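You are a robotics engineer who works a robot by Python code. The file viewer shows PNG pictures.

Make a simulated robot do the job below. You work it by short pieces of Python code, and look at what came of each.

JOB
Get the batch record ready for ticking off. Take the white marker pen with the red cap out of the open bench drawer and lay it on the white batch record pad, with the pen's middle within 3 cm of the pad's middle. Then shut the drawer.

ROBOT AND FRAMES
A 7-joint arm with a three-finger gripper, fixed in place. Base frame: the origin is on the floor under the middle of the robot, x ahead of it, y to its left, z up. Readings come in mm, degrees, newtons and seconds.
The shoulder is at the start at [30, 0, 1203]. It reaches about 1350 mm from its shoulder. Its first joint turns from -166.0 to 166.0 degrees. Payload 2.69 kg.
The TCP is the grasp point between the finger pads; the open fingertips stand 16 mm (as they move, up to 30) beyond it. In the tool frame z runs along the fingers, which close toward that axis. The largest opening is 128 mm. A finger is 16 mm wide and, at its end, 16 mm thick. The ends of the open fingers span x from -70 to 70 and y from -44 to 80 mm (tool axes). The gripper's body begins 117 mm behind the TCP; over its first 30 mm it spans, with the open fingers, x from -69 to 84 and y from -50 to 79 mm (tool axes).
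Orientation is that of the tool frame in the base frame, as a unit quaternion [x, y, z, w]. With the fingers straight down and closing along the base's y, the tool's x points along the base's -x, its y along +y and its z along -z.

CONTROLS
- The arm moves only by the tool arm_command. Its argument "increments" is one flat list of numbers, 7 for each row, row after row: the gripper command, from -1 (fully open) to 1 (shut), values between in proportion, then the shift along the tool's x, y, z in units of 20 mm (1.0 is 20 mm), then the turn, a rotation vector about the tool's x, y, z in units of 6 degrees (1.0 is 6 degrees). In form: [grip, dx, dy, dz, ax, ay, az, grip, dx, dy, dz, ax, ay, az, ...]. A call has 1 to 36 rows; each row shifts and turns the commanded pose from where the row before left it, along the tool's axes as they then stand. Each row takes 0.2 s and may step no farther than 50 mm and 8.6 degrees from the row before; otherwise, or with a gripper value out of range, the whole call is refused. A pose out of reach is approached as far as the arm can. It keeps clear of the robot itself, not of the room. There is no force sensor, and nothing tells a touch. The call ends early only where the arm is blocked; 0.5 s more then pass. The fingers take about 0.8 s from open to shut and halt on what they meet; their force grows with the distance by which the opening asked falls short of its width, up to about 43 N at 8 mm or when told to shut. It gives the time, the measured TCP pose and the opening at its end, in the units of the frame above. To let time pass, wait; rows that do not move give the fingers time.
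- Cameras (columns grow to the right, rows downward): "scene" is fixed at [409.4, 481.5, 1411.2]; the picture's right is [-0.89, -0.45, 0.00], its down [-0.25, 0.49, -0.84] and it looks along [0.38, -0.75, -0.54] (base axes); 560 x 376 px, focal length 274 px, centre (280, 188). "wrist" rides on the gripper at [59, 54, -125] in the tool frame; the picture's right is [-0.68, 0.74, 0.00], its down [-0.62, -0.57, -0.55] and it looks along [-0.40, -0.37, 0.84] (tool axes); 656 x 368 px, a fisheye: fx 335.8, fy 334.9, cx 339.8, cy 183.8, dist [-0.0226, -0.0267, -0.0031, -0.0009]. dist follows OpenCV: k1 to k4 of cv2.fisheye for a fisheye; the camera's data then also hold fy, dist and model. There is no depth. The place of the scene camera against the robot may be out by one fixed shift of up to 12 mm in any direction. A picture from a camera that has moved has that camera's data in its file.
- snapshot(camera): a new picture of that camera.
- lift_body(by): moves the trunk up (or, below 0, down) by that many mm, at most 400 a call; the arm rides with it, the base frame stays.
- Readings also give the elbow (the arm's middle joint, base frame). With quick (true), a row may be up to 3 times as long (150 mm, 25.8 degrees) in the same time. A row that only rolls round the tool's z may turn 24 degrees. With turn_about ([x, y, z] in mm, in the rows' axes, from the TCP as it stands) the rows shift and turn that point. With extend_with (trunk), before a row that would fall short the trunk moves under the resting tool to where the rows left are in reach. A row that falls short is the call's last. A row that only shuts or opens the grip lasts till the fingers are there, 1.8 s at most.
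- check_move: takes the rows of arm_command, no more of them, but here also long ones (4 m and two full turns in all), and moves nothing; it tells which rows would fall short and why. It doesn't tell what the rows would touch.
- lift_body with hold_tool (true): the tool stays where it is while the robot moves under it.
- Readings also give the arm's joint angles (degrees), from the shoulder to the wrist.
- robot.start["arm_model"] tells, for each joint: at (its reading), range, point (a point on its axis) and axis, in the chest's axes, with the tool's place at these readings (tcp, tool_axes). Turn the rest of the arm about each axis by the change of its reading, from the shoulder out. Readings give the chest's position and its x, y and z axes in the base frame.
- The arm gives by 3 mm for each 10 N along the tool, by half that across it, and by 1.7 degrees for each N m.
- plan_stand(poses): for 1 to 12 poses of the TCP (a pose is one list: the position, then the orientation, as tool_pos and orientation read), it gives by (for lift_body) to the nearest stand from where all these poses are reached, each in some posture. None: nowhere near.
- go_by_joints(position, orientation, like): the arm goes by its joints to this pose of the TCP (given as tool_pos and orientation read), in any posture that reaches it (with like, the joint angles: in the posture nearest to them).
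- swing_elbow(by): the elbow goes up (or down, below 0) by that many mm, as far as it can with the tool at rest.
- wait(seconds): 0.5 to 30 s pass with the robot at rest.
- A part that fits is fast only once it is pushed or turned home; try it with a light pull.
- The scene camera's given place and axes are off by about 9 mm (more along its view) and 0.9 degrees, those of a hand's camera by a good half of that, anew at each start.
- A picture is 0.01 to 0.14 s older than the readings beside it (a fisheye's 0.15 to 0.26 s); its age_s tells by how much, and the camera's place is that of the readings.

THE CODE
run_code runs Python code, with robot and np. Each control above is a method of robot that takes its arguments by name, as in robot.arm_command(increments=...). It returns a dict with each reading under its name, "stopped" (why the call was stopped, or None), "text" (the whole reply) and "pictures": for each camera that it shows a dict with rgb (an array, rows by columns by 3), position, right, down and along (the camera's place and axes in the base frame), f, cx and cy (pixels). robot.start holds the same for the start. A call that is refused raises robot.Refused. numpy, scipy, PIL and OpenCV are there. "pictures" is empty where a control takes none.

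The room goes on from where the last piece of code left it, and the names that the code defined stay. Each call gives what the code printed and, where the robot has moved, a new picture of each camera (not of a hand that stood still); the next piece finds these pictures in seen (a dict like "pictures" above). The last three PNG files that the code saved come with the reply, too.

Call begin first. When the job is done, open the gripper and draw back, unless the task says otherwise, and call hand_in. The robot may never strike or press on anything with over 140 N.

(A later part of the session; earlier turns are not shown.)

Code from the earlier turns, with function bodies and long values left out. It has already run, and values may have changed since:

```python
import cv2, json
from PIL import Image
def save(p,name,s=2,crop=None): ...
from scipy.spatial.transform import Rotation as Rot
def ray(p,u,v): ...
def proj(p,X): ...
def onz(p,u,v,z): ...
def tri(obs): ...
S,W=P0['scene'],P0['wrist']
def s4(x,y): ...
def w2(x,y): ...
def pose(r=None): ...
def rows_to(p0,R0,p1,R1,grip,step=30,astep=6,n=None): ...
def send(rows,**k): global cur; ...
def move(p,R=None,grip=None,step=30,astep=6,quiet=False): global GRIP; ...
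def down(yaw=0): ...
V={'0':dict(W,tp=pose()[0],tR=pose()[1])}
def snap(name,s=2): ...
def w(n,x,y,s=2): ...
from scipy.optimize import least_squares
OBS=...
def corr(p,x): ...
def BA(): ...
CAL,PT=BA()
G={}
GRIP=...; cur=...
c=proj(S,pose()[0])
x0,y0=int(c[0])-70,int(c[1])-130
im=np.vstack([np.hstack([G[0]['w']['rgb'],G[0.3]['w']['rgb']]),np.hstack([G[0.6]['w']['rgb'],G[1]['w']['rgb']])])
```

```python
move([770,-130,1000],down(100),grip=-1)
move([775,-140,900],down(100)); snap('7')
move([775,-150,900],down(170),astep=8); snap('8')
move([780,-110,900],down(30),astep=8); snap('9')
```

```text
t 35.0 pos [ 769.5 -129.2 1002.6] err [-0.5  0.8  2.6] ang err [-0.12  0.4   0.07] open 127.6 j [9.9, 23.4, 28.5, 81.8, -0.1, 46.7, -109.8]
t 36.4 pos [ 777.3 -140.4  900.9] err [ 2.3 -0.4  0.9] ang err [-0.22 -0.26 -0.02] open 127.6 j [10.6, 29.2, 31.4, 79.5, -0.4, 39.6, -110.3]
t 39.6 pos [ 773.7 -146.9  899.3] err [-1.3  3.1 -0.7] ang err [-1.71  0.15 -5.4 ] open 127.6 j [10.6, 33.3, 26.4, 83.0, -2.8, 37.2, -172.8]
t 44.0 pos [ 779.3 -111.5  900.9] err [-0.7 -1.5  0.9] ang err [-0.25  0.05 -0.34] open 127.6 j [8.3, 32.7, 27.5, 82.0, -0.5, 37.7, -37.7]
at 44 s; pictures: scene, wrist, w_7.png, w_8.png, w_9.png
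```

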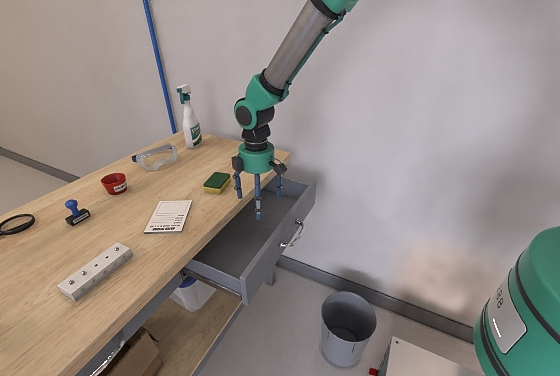

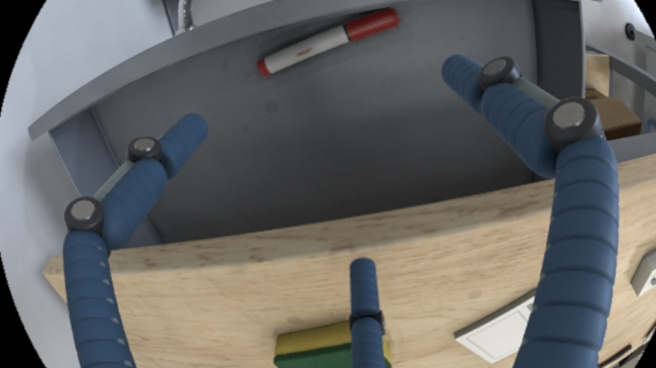

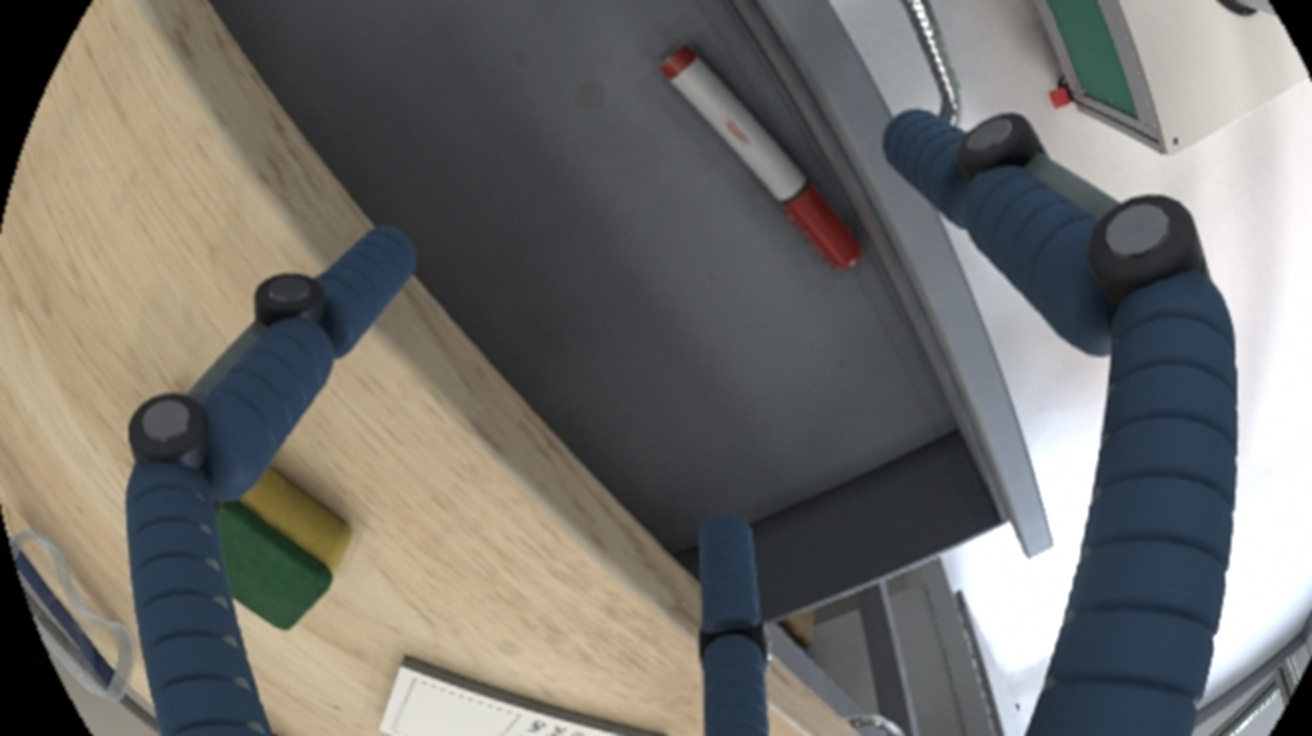

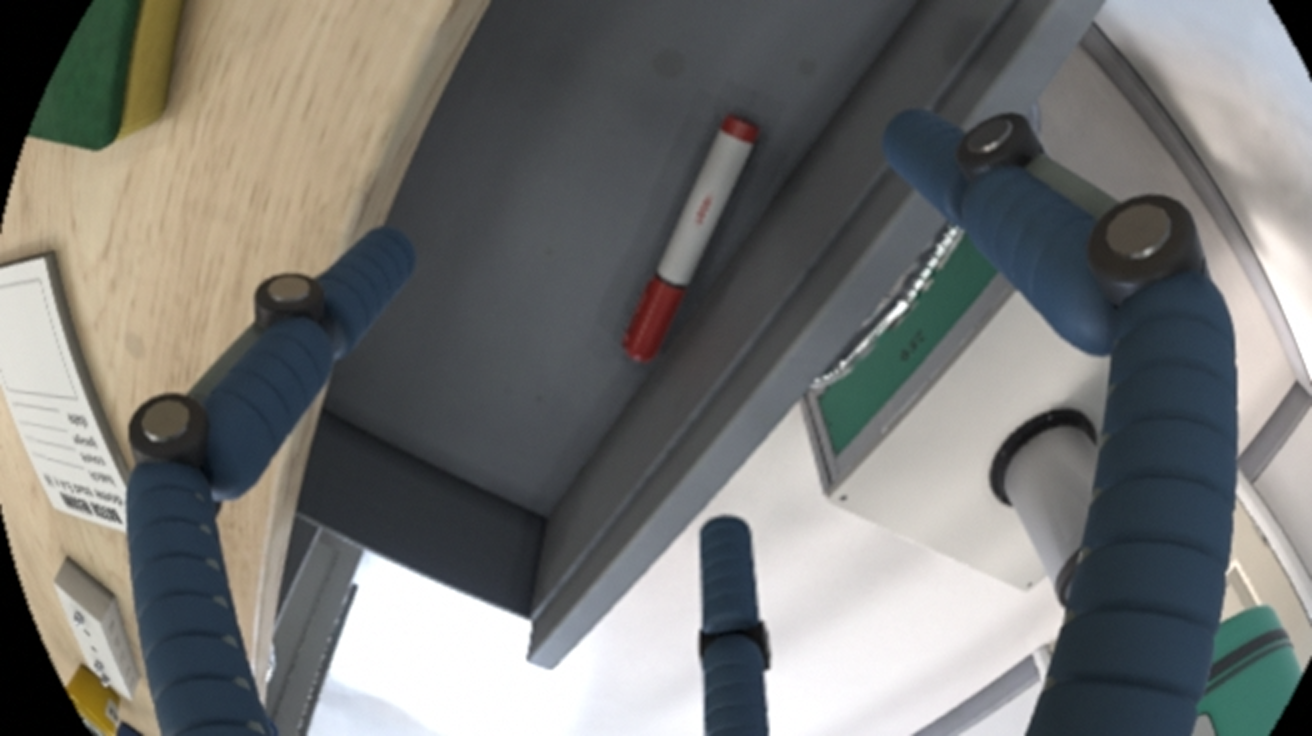

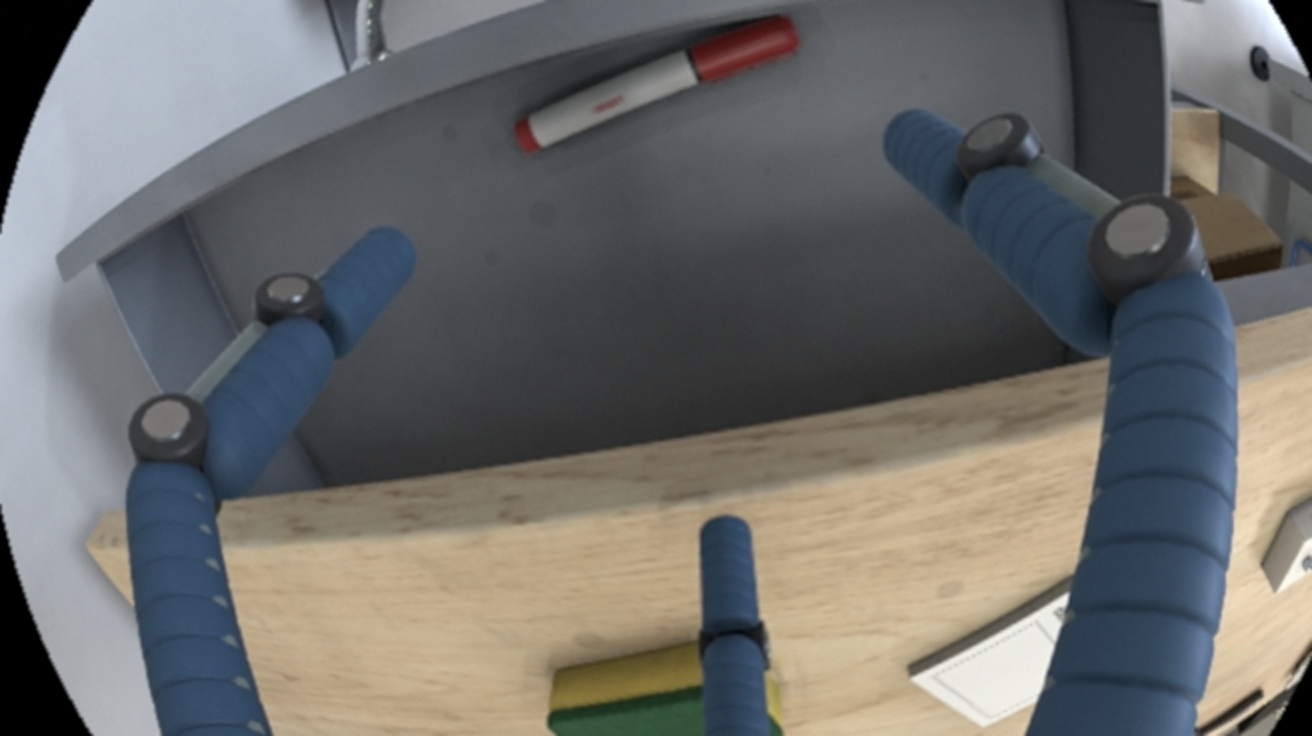

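```python
OBS['dspot']+=[('7',590,95),('8',667,65),('9',542,213)]
OBS['ds2']=[('7',520,58),('9',491,257),('2',431,369),('1',691,378)]
OBS['ds3']=[('8',807,67),('9',450,132),('6',918,34),('3',329,200)]
OBS['ds4']=[('7',843,363),('8',540,398),('9',924,77)]
OBS['fo+']+=[('7',1052,545),('8',552,669)]
OBS['fi+']=[('7',1030,557),('8',529,658),('5',927,305),('6',697,408),('1',958,93)]
OBS['floorc']=[('7',958,430),('8',546,518),('6',695,324),('5',881,240)]
OBS['c1']+=[('7',405,668),('8',45,257),('9',909,672)]
OBS['capj']=[('7',795,195),('8',671,280),('9',694,66),('6',826,150),('3',369,105),('2',478,249),('0',616,73)]
OBS['tailj']=[('7',683,66),('8',737,137),('9',535,131)]
del OBS['tail'],OBS['cap']
CAL,PT=BA()
C={k:corr(p,CAL) for k,p in V.items()}
def oz(n,x,y,z,s=2): return onz(corr(V[n],CAL),(x+.5)/s-.5,(y+.5)/s-.5,z).round(1)
zp=PT['capj'][2]
for n,a,b in[('7',(671,53),(850,263)),('8',(742,119),(637,359)),('9',(519,137),(795,33))]:
    print(n,oz(n,*a,zp),oz(n,*b,zp))
zf=PT['dspot'][2]
print('wall foot',[oz('8',*q,zf) for q in[(546,518),(650,378),(776,200),(905,20)]])
zt=PT['fi+'][2]
print('wall top in',[oz('9',*q,zt) for q in[(100,262),(300,150),(500,72)]],[oz('7',*q,zt) for q in[(760,5),(880,220),(975,425)]])
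print('wall top out',[oz('9',*q,zt) for q in[(58,258),(300,94),(530,8)]],[oz('7',*q,zt) for q in[(830,0),(1000,360)]])
print('bench edge',[oz('9',*q,860) for q in[(240,545),(600,515),(1050,433)]])
```

```text
cal [-2.58  2.67  0.14  0.31  0.24  0.07] rms 2.35
sd [0.61 0.62 3.9  0.08 0.08 0.08]
bc [ 863.5 -529.3  857. ]
c1 [998.8 -44.8 867. ]
c2 [1089.3    6.9  869.1]
c3 [1015.7  134.5  868.9]
c4 [925.7  82.8 867.3]
spot1 [939.5 -28.7 860.7]
spot2 [895.2  47.1 868.7]
spot3 [1115.5  -14.7  860.9]
dspot [ 797.8 -185.4  707.4]
fo+ [697.9 109.  815.6]
fo- [ 697.8 -428.2  812.2]
hole1 [1001.6  251.2  888.4]
hole2 [1001.3  278.4  889.4]
ds2 [ 812.9 -219.9  710.7]
ds3 [ 743.1 -220.2  703.9]
ds4 [764.9  13.6 706.6]
fi+ [712.4 109.2 814. ]
floorc [720.8  97.7 710.6]
capj [741.3 -94.7 719.3]
tailj [ 753.4 -174.   717.2]
7 [ 754.  -182.1  719.3] [733.8 -47.3 719.3]
8 [ 757.3 -182.4  719.3] [733.1 -46.4 719.3]
9 [ 753.7 -182.1  719.3] [733.7 -48.  719.3]
wall foot [array([720.6, 100.9, 707.4]), array([717.5, -32.9, 707.4]), array([ 717.9, -155.9,  707.4]), array([ 718.5, -269.2,  707.4])]
wall top in [array([ 715.3, -385.2,  814. ]), array([ 715.2, -234.9,  814. ]), array([ 714.6, -152.8,  814. ])] [array([ 715.2, -188.4,  814. ]), array([ 716.1, -105.6,  814. ]), array([7.154e+02, 2.000e-01, 8.140e+02])]
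wall top out [array([ 698.1, -428.3,  814. ]), array([ 695.5, -226.6,  814. ]), array([ 697.1, -137.8,  814. ])] [array([ 695.4, -179.5,  814. ]), array([695.4, -26. , 814. ])]
bench edge [array([ 860.3, -339.6,  860. ]), array([ 861.2, -156. ,  860. ]), array([861.2,   7. , 860. ])]
at 44 s; pictures: none, as the robot has not moved
```

```python
def toolray(p,u,v):
    q=corr(p,CAL); o,d=ray(q,u,v); return p['tR'].inv().apply(o-p['tp']),p['tR'].inv().apply(d)
ER=[np.array([np.cos(a),np.sin(a),0]) for a in np.radians([90,-30,210])]
EZ=np.array([0,0,1.])
def capfit(p,a,b,s):
    r1=toolray(p,(a[0]+.5)/s-.5,(a[1]+.5)/s-.5); r2=toolray(p,(b[0]+.5)/s-.5,(b[1]+.5)/s-.5)
    def f(x):
        X1=x[0]*ER[0]+x[1]*np.array([1,0,0])+x[2]*EZ; X2=x[0]*ER[1]+x[1]*np.array([.5,.866,0])+x[2]*EZ
        return np.r_[np.cross(X1-r1[0],r1[1]),np.cross(X2-r2[0],r2[1])]
    s_=least_squares(f,[50,10,-20]); return s_.x.round(1),np.linalg.norm(s_.fun).round(2)
print(toolray(V['7'],340,184))
print('open k1',capfit(V['7'],(993,134),(288,289),2),'k2',capfit(V['7'],(1139,231),(165,416),2))
print('tip',capfit(V['7'],(914,141),(386,256),2))
print('44 k1',capfit(G[0.3]['w'],(1049-656,124),(906-656,154),1),'k2',capfit(G[0.3]['w'],(1071-656,187),(872-656,220),1))
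print('2 k1',capfit(G[1]['w'],(349,161),(301,172),1),'k2',capfit(G[1]['w'],(355,235),(284,245),1))
def overlay(p,pts,name,s=3,crop=None):
    im=cv2.resize(np.ascontiguousarray(p['rgb']),None,fx=s,fy=s,interpolation=cv2.INTER_CUBIC)
    for X in pts:
        u=(proj(p,X)+.5)*s-.5; cv2.circle(im,(int(round(u[0])),int(round(u[1]))),1,(255,255,0),-1)
    if crop: im=im[crop[1]*s:crop[3]*s,crop[0]*s:crop[2]*s]
    Image.fromarray(im).save(name)
def tipz(o):
    rc=o/2+8; return rc,30-64*(1-np.sqrt(1-((rc-32)/64)**2))
def ring(o,dz=0,rad=8):
    rc,z=tipz(o); return [e*rc+EZ*(z-dz)+rad*np.array([np.cos(a),np.sin(a),0]) for e in ER for a in np.linspace(0,6.28,24)]
p=corr(V['9'],CAL); overlay(p,[p['tp']+p['tR'].apply(x) for x in ring(128)],'o1.png',2)
p=corr(G[0.3]['w'],CAL); overlay(p,[p['tp']+p['tR'].apply(x) for x in ring(44.3)],'o2.png',5,(200,80,460,280))
```

```text
(array([  56.06290944,   57.59603535, -122.80156308]), array([-0.40052989, -0.37555042,  0.83578567]))
open k1 (array([ 82.9,   2.8, -12.8]), np.float64(0.02)) k2 (array([ 83.4,   3.6, -59.2]), np.float64(0.64))
tip (array([73.7, -4.2, 23.8]), np.float64(0.11))
44 k1 (array([ 37.6,  10. , -14.3]), np.float64(0.12)) k2 (array([ 38.2,  10.3, -55.5]), np.float64(0.35))
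2 k1 (array([ 16.3,   9.2, -16.2]), np.float64(0.45)) k2 (array([ 16.9,   8.4, -56.8]), np.float64(0.18))
at 44 s; pictures: o1.png, o2.png
```

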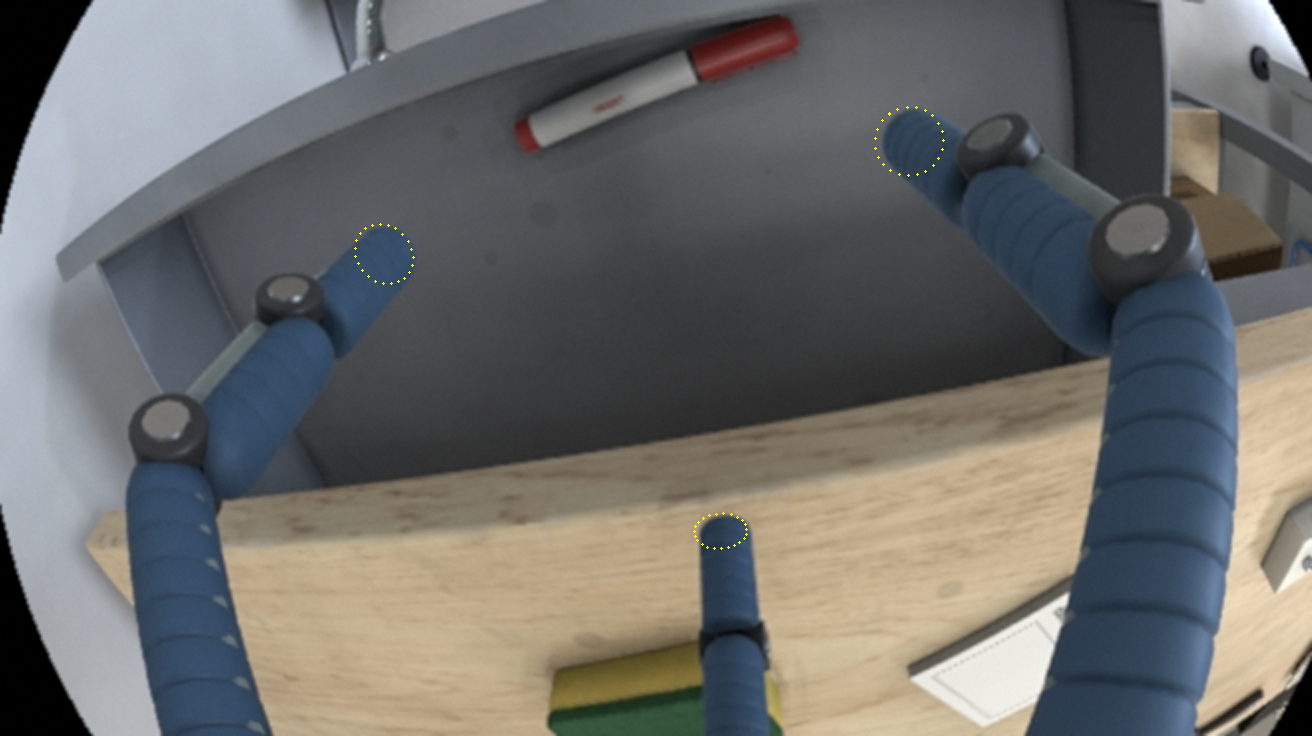

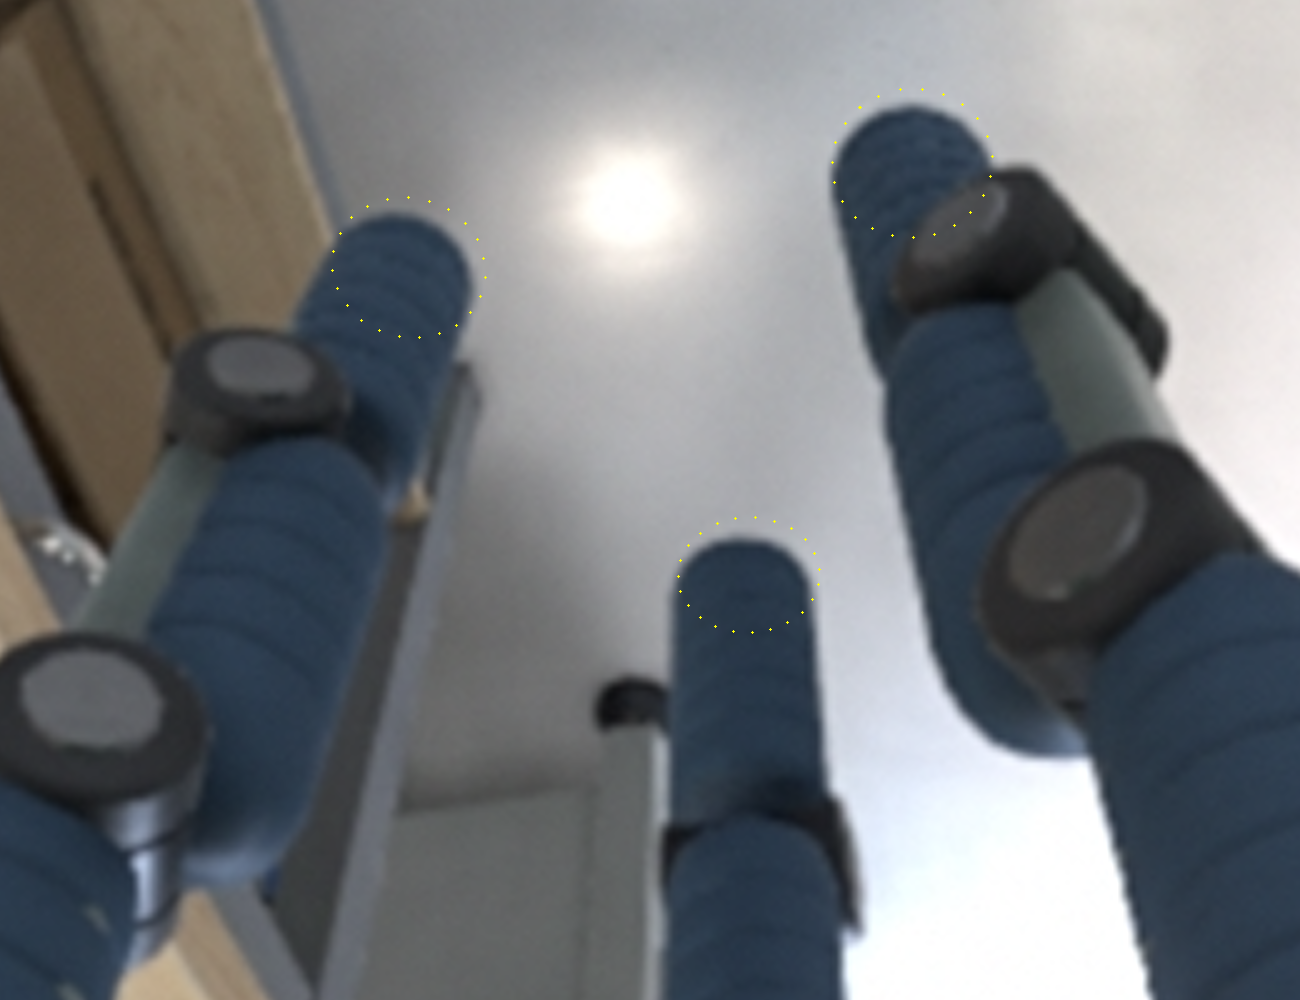

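```python
def lean(t,yaw): return Rot.from_euler('y',t,degrees=True)*down(yaw)
def tips(o=None,pR=None):
    p,R=pR or pose(); rc,z=tipz(cur['opening'] if o is None else o)
    return np.array([p+R.apply(e*rc+EZ*(z-7)) for e in ER])
def tcp_for(f1,R,o):
    rc,z=tipz(o); return np.array(f1,float)-R.apply(ER[0]*rc+EZ*(z-7))
def fine(p,R,tol=0.7,n=3,**k):
    move(p,R,quiet=True,**k)
    for i in range(n):
        p1,R1=pose()
        if np.linalg.norm(p1-p)<tol and (R1*R.inv()).magnitude()<np.radians(.3): break
        if np.linalg.norm(p1-p)>6: print('large error');break
        move(p,R,quiet=True)
    p1,R1=pose()
    print('t',cur['time_s'],'pos',p1,'err',(p1-p).round(1),'ang',np.degrees((R1*R.inv()).as_rotvec()).round(2),'open',cur['opening'])
RK=lean(6,90)
move([765,-166,890],RK,grip=0.47,astep=8)
fine(tcp_for([742,-166,790],RK,34),RK,step=15)
print(tips().round(1)); snap('10')
```

```text
t 46.5 pos [ 765.2 -165.1  887.8] err [ 0.2  0.9 -2.2] ang err [ 0.49 -0.16  0.14] open 33.7 j [12.4, 35.6, 26.2, 78.8, -1.2, 45.3, -101.9]
t 49.8 pos [ 770.4 -167.2  808.2] err [ 1.2 -1.2 -1.7] ang [ 0.01 -0.16  0.16] open 33.7
[[ 743.4 -167.3  788.2]
 [ 780.5 -188.7  784.5]
 [ 780.4 -145.6  784.5]]
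at 50 s; pictures: scene, wrist, w_10.png
```

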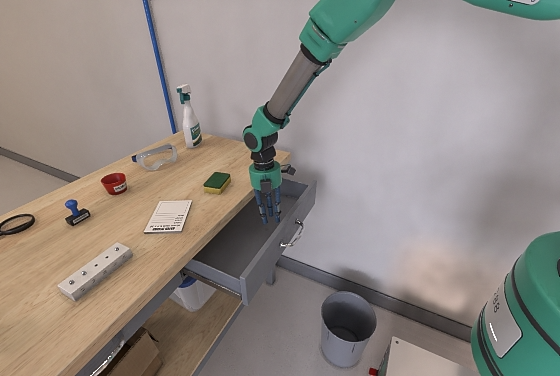

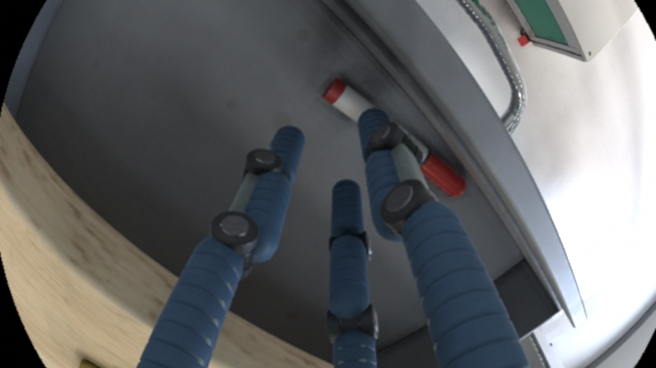

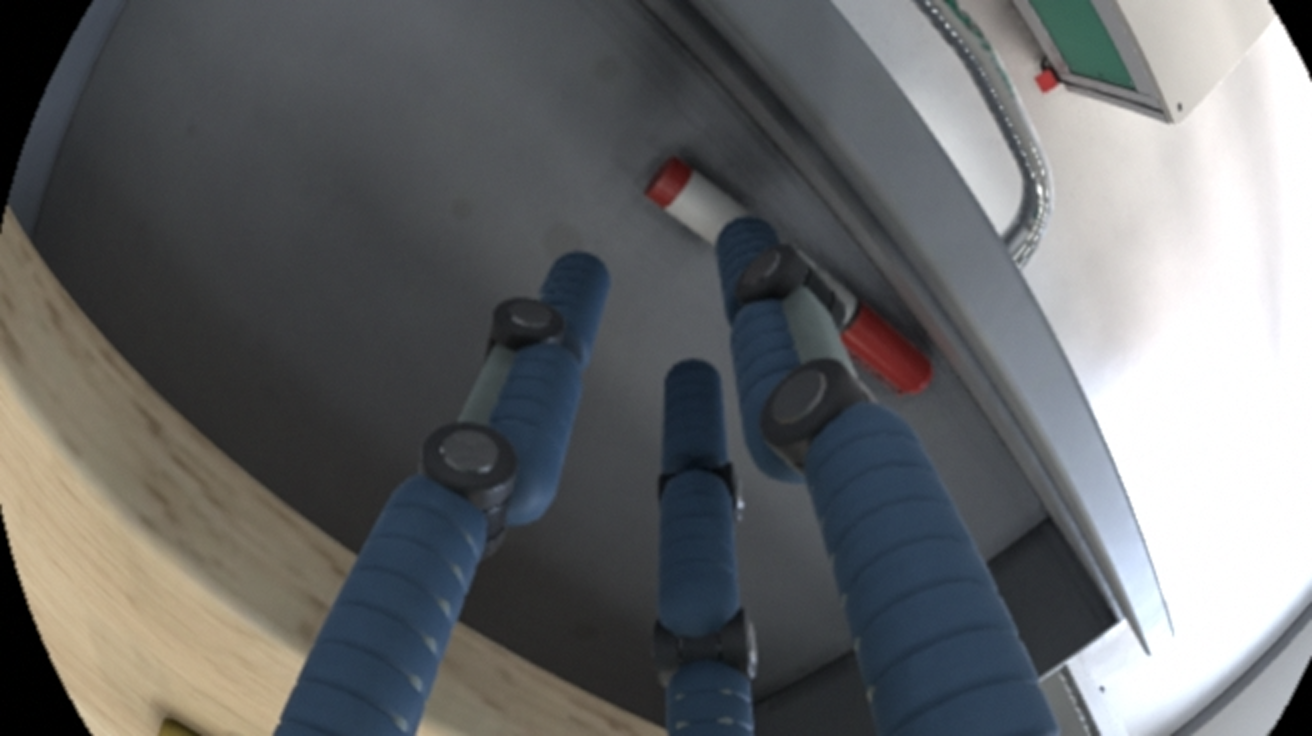

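```python
def line(a,b,n=40): return [np.array(a,float)+(np.array(b,float)-a)*t for t in np.linspace(0,1,n)]
def penpts(a,b,r=8.5):
    a=np.array(a,float);b=np.array(b,float);d=(b-a)/np.linalg.norm(b-a);n=np.cross(d,EZ);n/=np.linalg.norm(n);u=np.cross(n,d)
    return line(a,b,20)+[e+r*(n*np.cos(t)+u*np.sin(t)) for e in(a,b) for t in np.linspace(0,6.28,24)]
p=corr(V['10'],CAL)
print(p['position'])
pts=line([718,-380,709],[718,98,709],90)+line([715.5,-380,814],[715.5,109,814],90)+line([697,-380,814],[697,109,814],90)+penpts([755,-182,718],[733.5,-47,718])
overlay(p,pts,'o1.png',4,(260,0,600,340))
for d in([0,0,-5],[0,0,-5],[-3,0,0],[-3,0,0],[0,0,-5],[2,0,0],[0,0,-5]):
    p0,R0=pose(); send([[GRIP,*(R0.inv().apply(d)/20),0,0,0]]); print(d,(pose()[0]-p0).round(1),pose()[0],np.degrees((pose()[1]*RK.inv()).as_rotvec()).round(2),cur['trunk travel left (down, up)'])
```

```text
[ 726.72307774 -224.4264075   939.62955081]
[0, 0, -5] [ 0.6 -0.5 -4.2] [ 771.  -167.7  804. ] [ 0.01 -0.16  0.16] [-150.0, 200.0]
[0, 0, -5] [-0.4 -0.3 -5.5] [ 770.6 -168.   798.5] [ 0.01 -0.16  0.16] [-150.0, 200.0]
[-3, 0, 0] [-4.7  2.  -0.7] [ 765.9 -166.   797.8] [ 0.01 -0.16  0.16] [-156.0, 194.0]
[-3, 0, 0] [-2.3 -1.1  0.6] [ 763.6 -167.1  798.4] [ 0.01 -0.16  0.16] [-156.0, 194.0]
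[0, 0, -5] [-0.3  0.3 -4. ] [ 763.3 -166.8  794.4] [ 0.01 -0.16  0.16] [-150.0, 200.0]
[2, 0, 0] [ 1.6  0.1 -1.7] [ 764.9 -166.7  792.7] [ 0.01 -0.16  0.16] [-156.0, 194.0]
[0, 0, -5] [ 0.9 -0.8 -3.2] [ 765.8 -167.5  789.5] [ 0.01 -0.16  0.16] [-150.0, 200.0]
at 54 s; pictures: scene, wrist, o1.png
```

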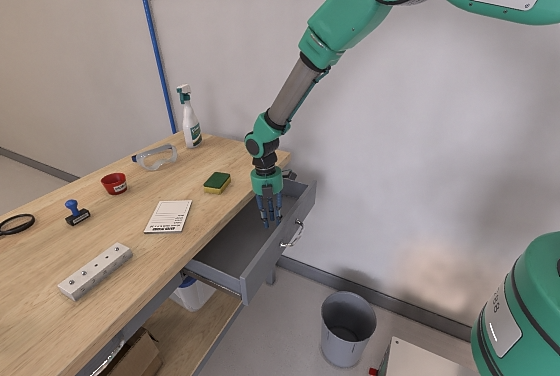

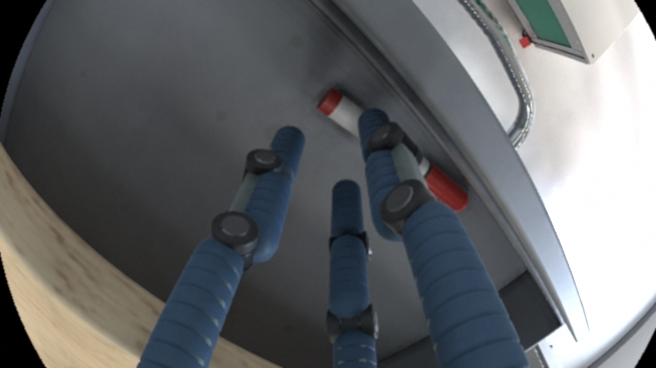

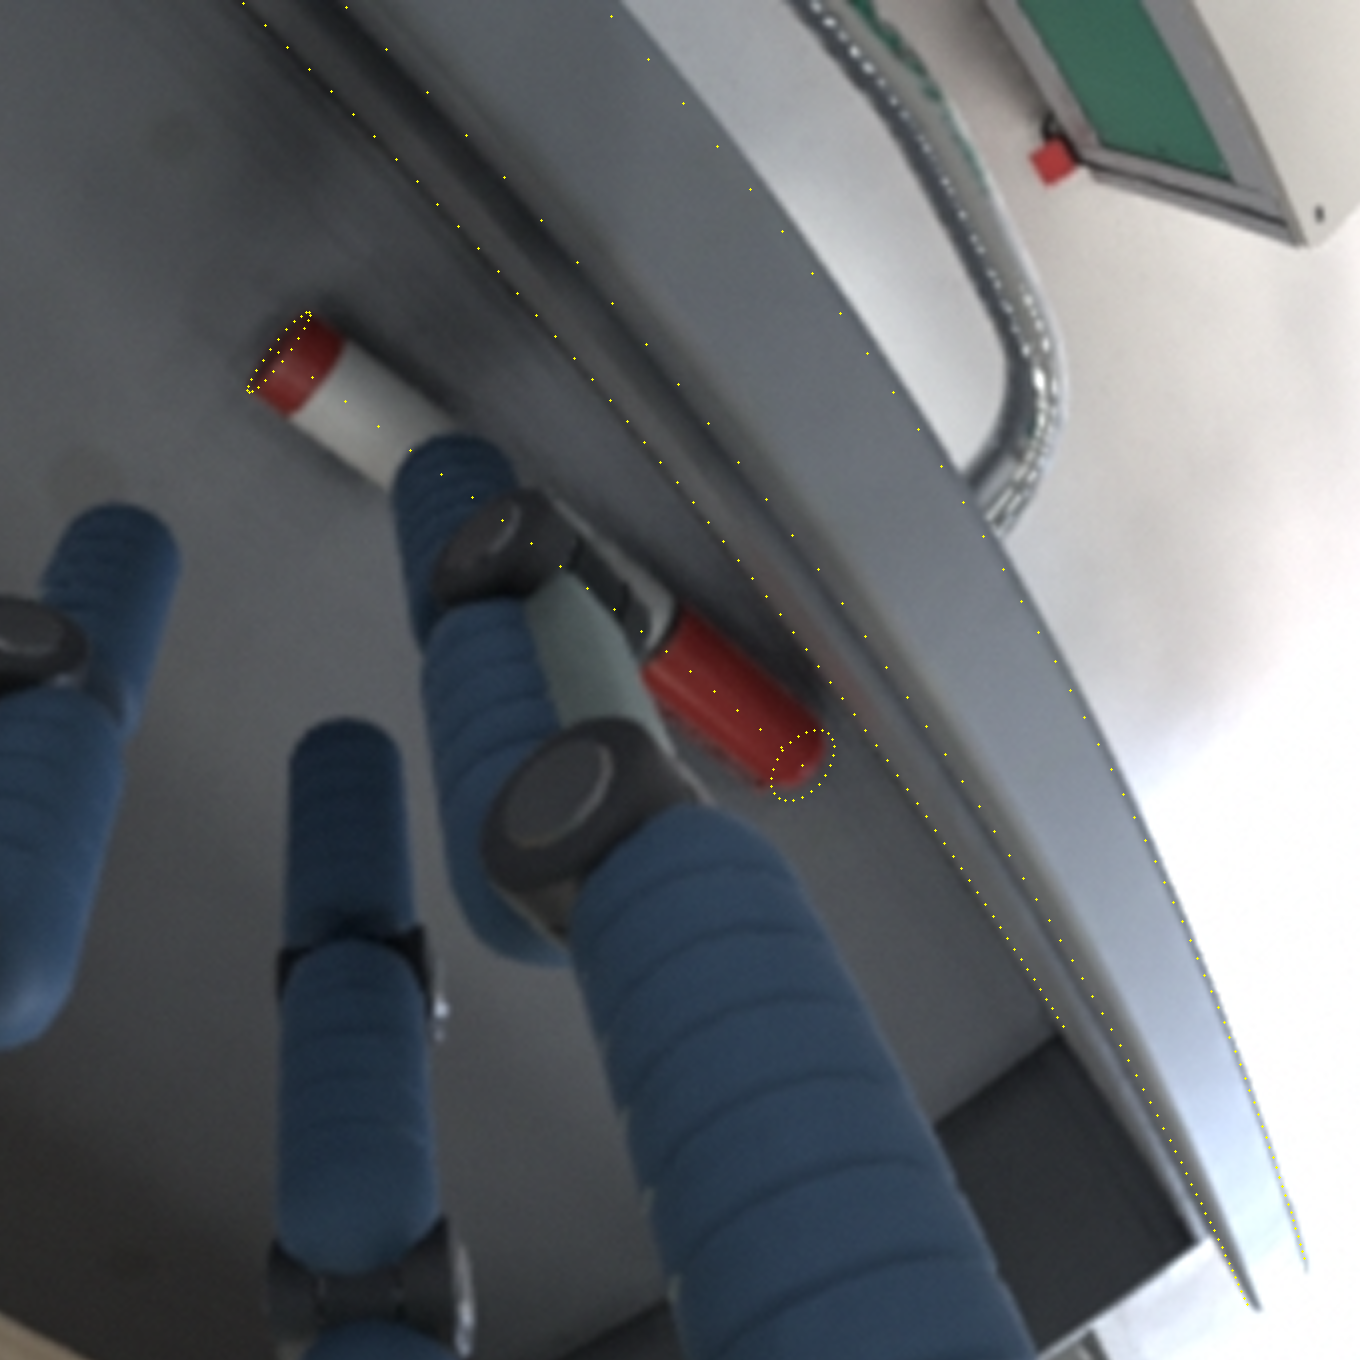

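```python
CP=np.array([765.8,-167.1,788.6]); CR=pose()[1]
def go(p,R=None,grip=None,step=10,astep=4,n=None):
    global CP,CR,GRIP
    if grip is not None: GRIP=grip
    if R is None: R=CR
    p=np.array(p,float)
    r=send(rows_to(CP,CR,p,R,GRIP,step,astep,n)); CP,CR=p,R
    p1,R1=pose()
    print('t',cur['time_s'],'pos',p1,'err',(p1-p).round(1),'ang',np.degrees((R1*R.inv()).as_rotvec()).round(2),'open',cur['opening'])
    return r
go([761,-166,785],RK); go([761,-166,758],step=6); snap('11'); print(tips().round(1))
p=corr(V['11'],CAL); overlay(p,pts,'o1.png',4,(240,0,600,340))
```

```text
t 54.7 pos [ 761.1 -165.8  786.2] err [0.1 0.2 1.2] ang [-0.18  0.32 -0.32] open 33.7
t 56.3 pos [ 761.4 -165.5  758.8] err [0.4 0.5 0.8] ang [-0.26  0.4  -0.31] open 33.7
[[ 734.2 -165.4  739.1]
 [ 771.1 -187.2  735.1]
 [ 771.3 -144.1  734.9]]
at 57 s; pictures: scene, wrist, w_11.png, o1.png
```

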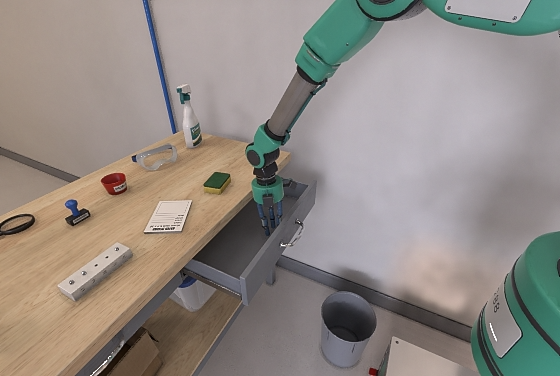

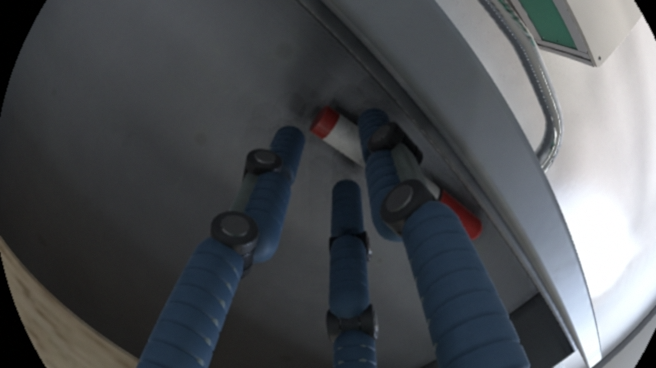

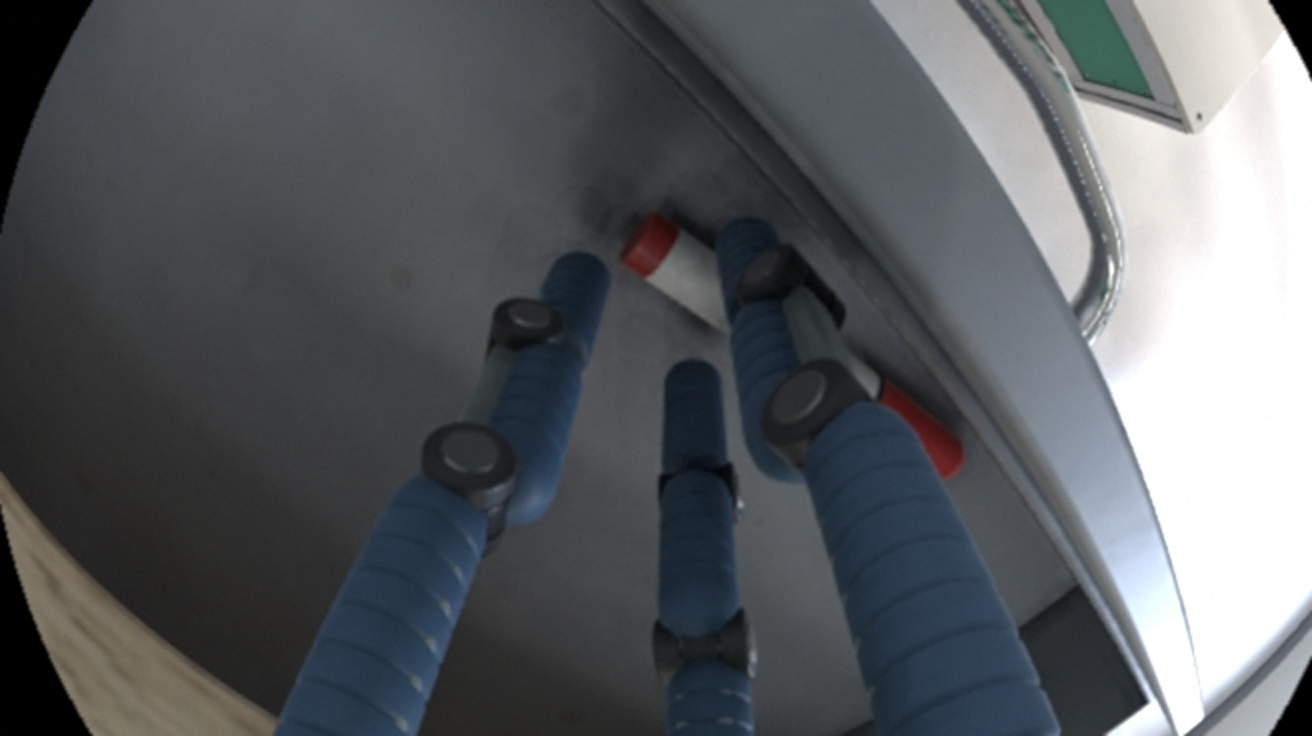

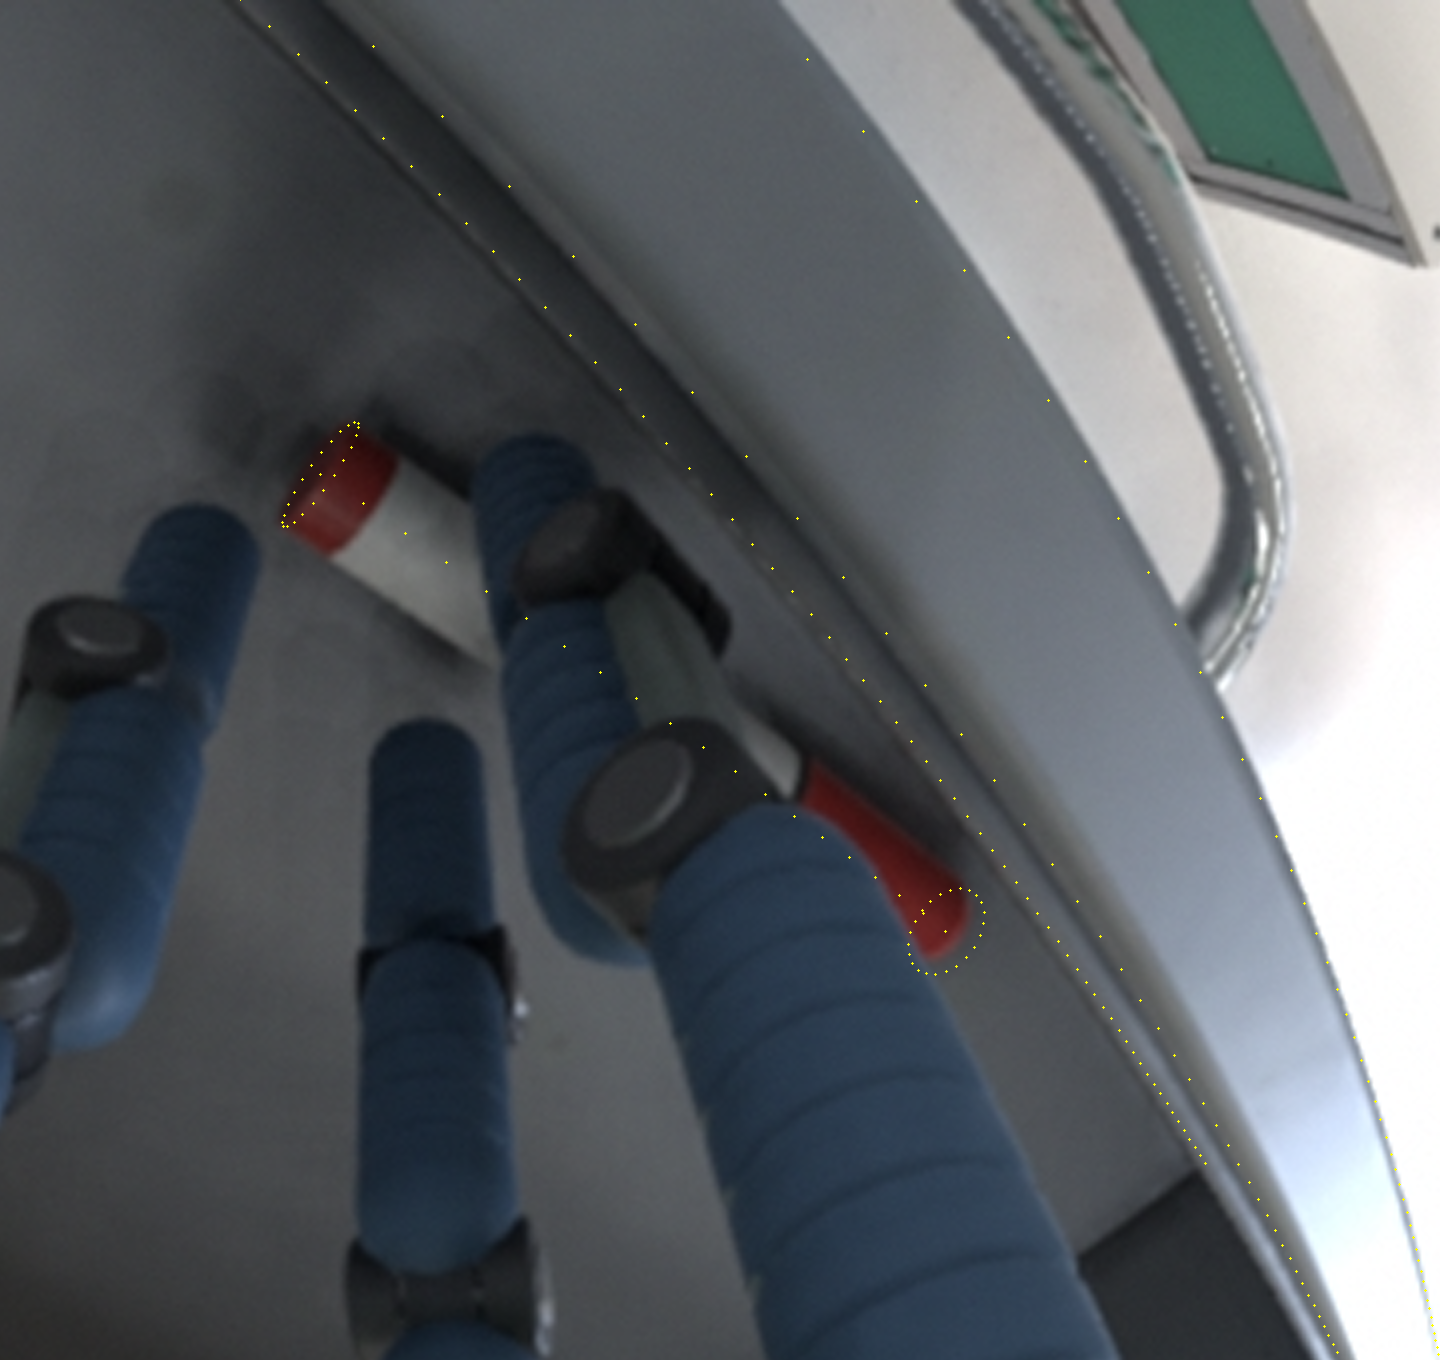

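```python
go([761.5,-166,742],step=4); snap('12'); print(tips().round(1))
go([774,-162,742],step=2); snap('13')
```

```text
t 58.1 pos [ 760.  -167.   741.2] err [-1.5 -1.  -0.8] ang [-0.18  0.16 -0.32] open 33.7
[[ 732.9 -166.9  721.4]
 [ 769.8 -188.6  717.5]
 [ 770.  -145.6  717.3]]
t 60.5 pos [ 774.7 -161.4  741.6] err [ 0.7  0.6 -0.4] ang [-0.18  0.16 -0.32] open 33.7
at 61 s; pictures: scene, wrist, w_12.png, w_13.png
```

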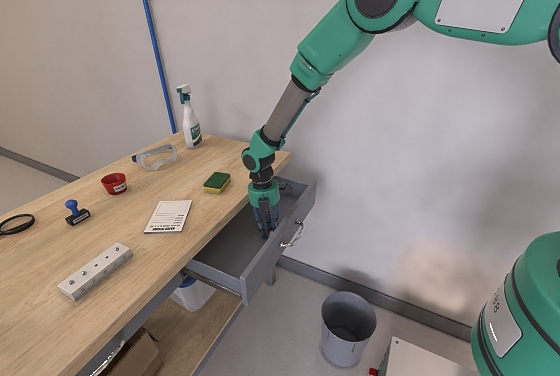

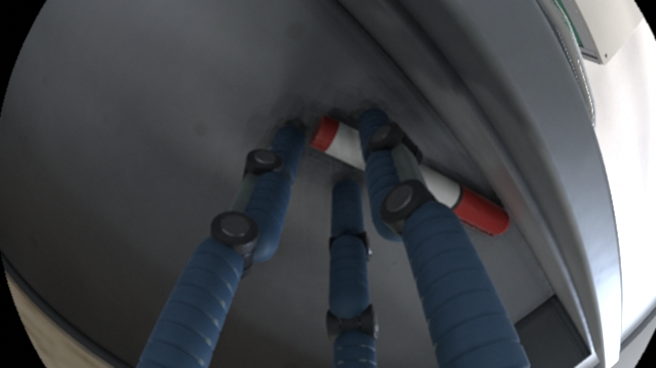

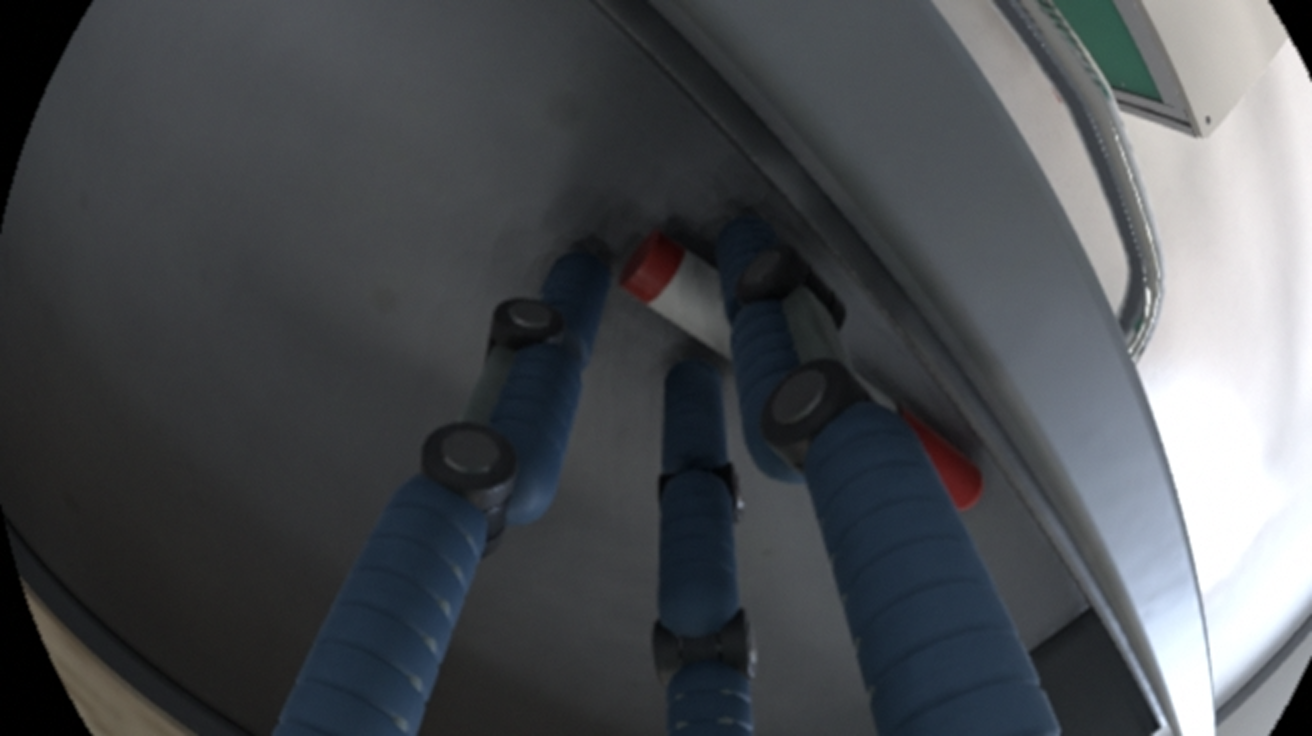

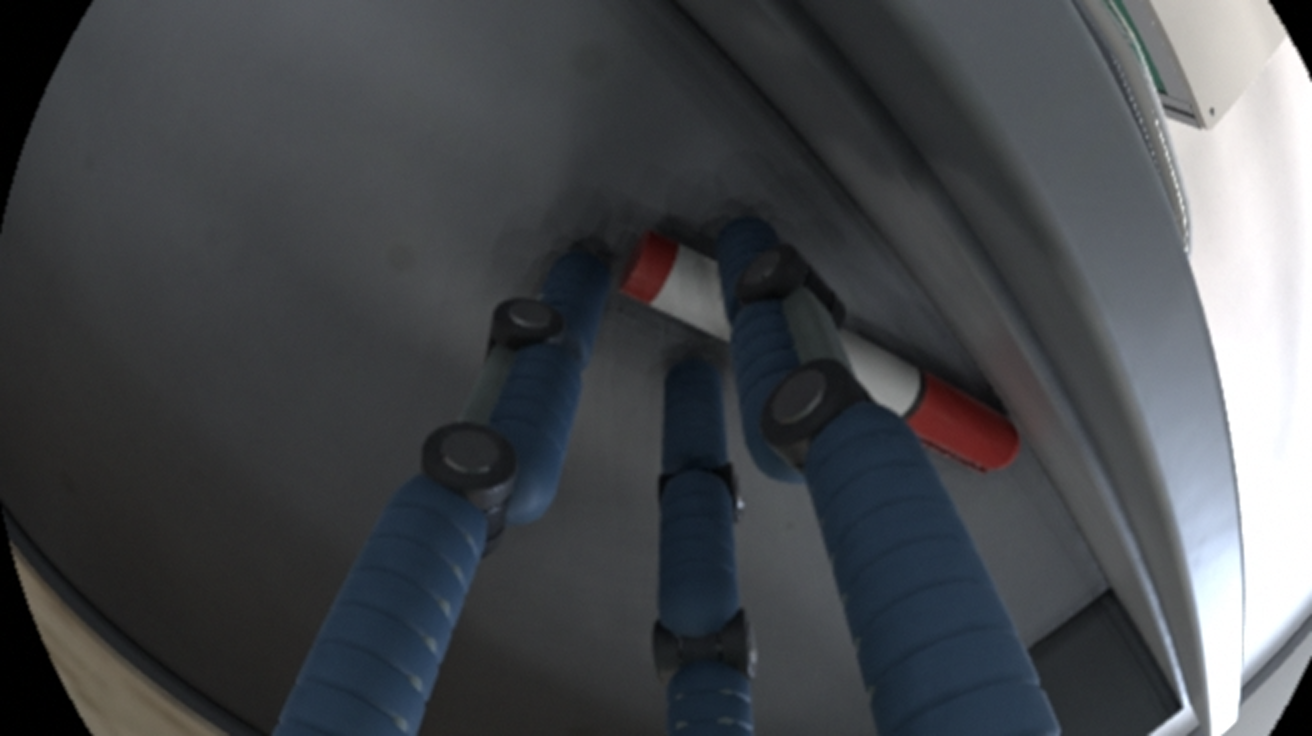

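```python
print(oz('13',635,262,718),oz('13',912,395,718),oz('13',1003,445,718))
R2=lean(4,110)
t=tcp_for([757,-152,721.5],R2,34); print(t,tips(34,(t,R2)).round(1))
go(t,R2,step=2,astep=2); snap('14')
```

```text
[ 768.9 -177.2  718. ] [740.  -93.1 718. ] [726.8 -51.5 718. ]
[ 782.01270432 -143.44949642  742.4222031 ] [[ 757.  -152.   721.5]
 [ 799.5 -159.5  718.5]
 [ 784.8 -118.8  719.6]]
t 63.6 pos [ 780.5 -143.4  743.3] err [-1.5  0.   0.9] ang [-0.49  0.11 -0.26] open 33.7
at 64 s; pictures: scene, wrist, w_14.png
```

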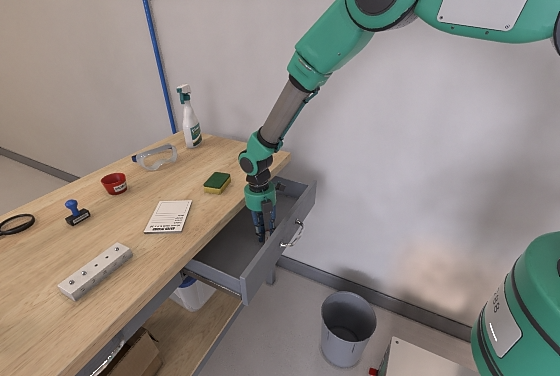

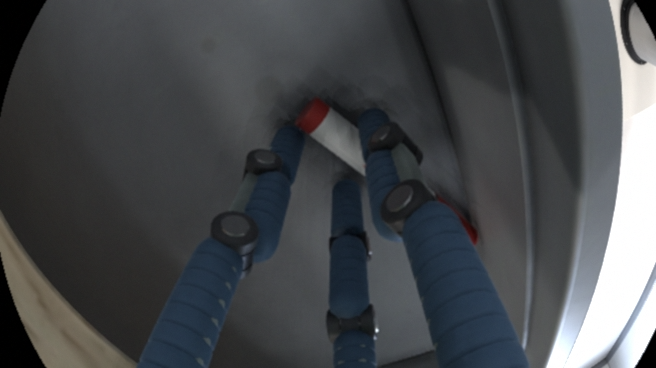

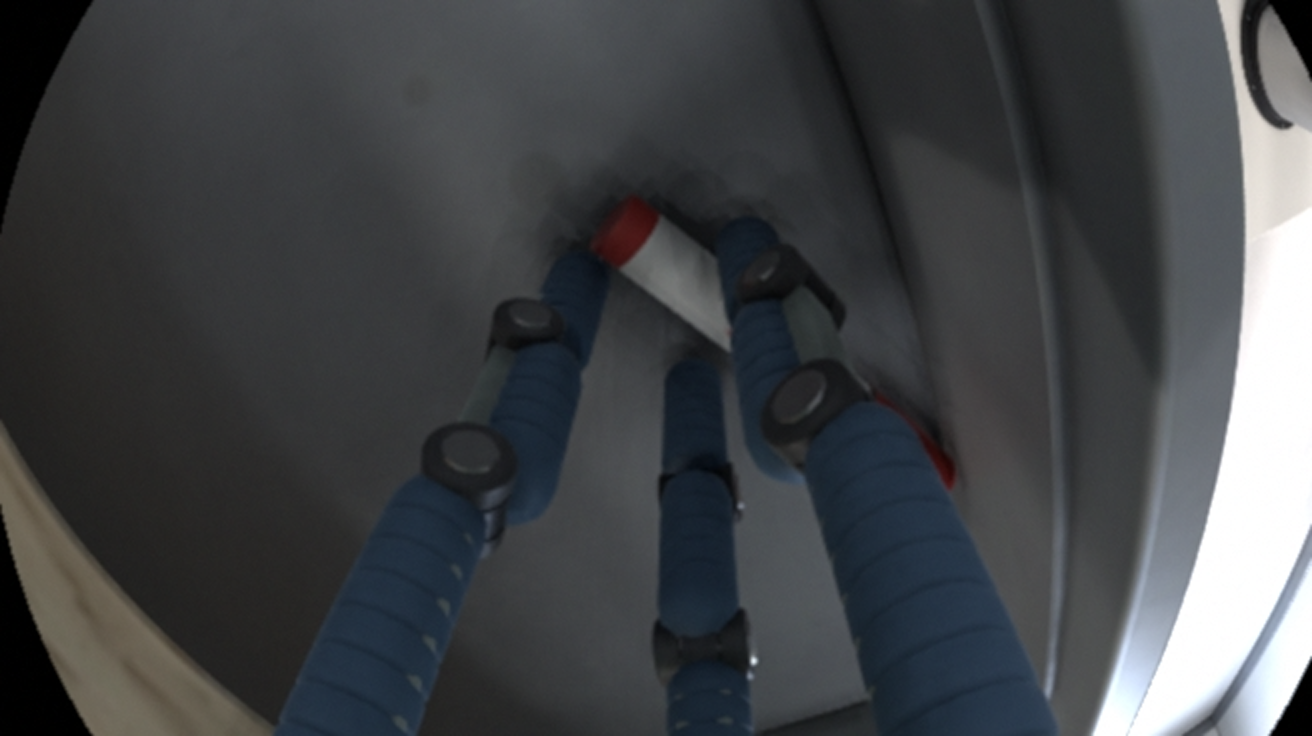

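```python
go(CP+[-1,0,0],lean(4,113),step=2)
go(CP+[0,0,35],step=7)
go([790,-135,800],down(90),grip=0.1,step=15,astep=6); snap('15')
```

```text
t 64.6 pos [ 780.  -143.7  743.3] err [-1.  -0.3  0.9] ang [-0.16 -0.06 -0.47] open 33.7
t 65.9 pos [ 781.5 -142.7  777.8] err [0.5 0.7 0.4] ang [-0.15 -0.06 -0.31] open 33.7
t 67.2 pos [ 790.  -134.8  799.3] err [ 0.   0.2 -0.7] ang [-0.16  0.16 -0.57] open 57.5
at 68 s; pictures: scene, wrist, w_15.png
```

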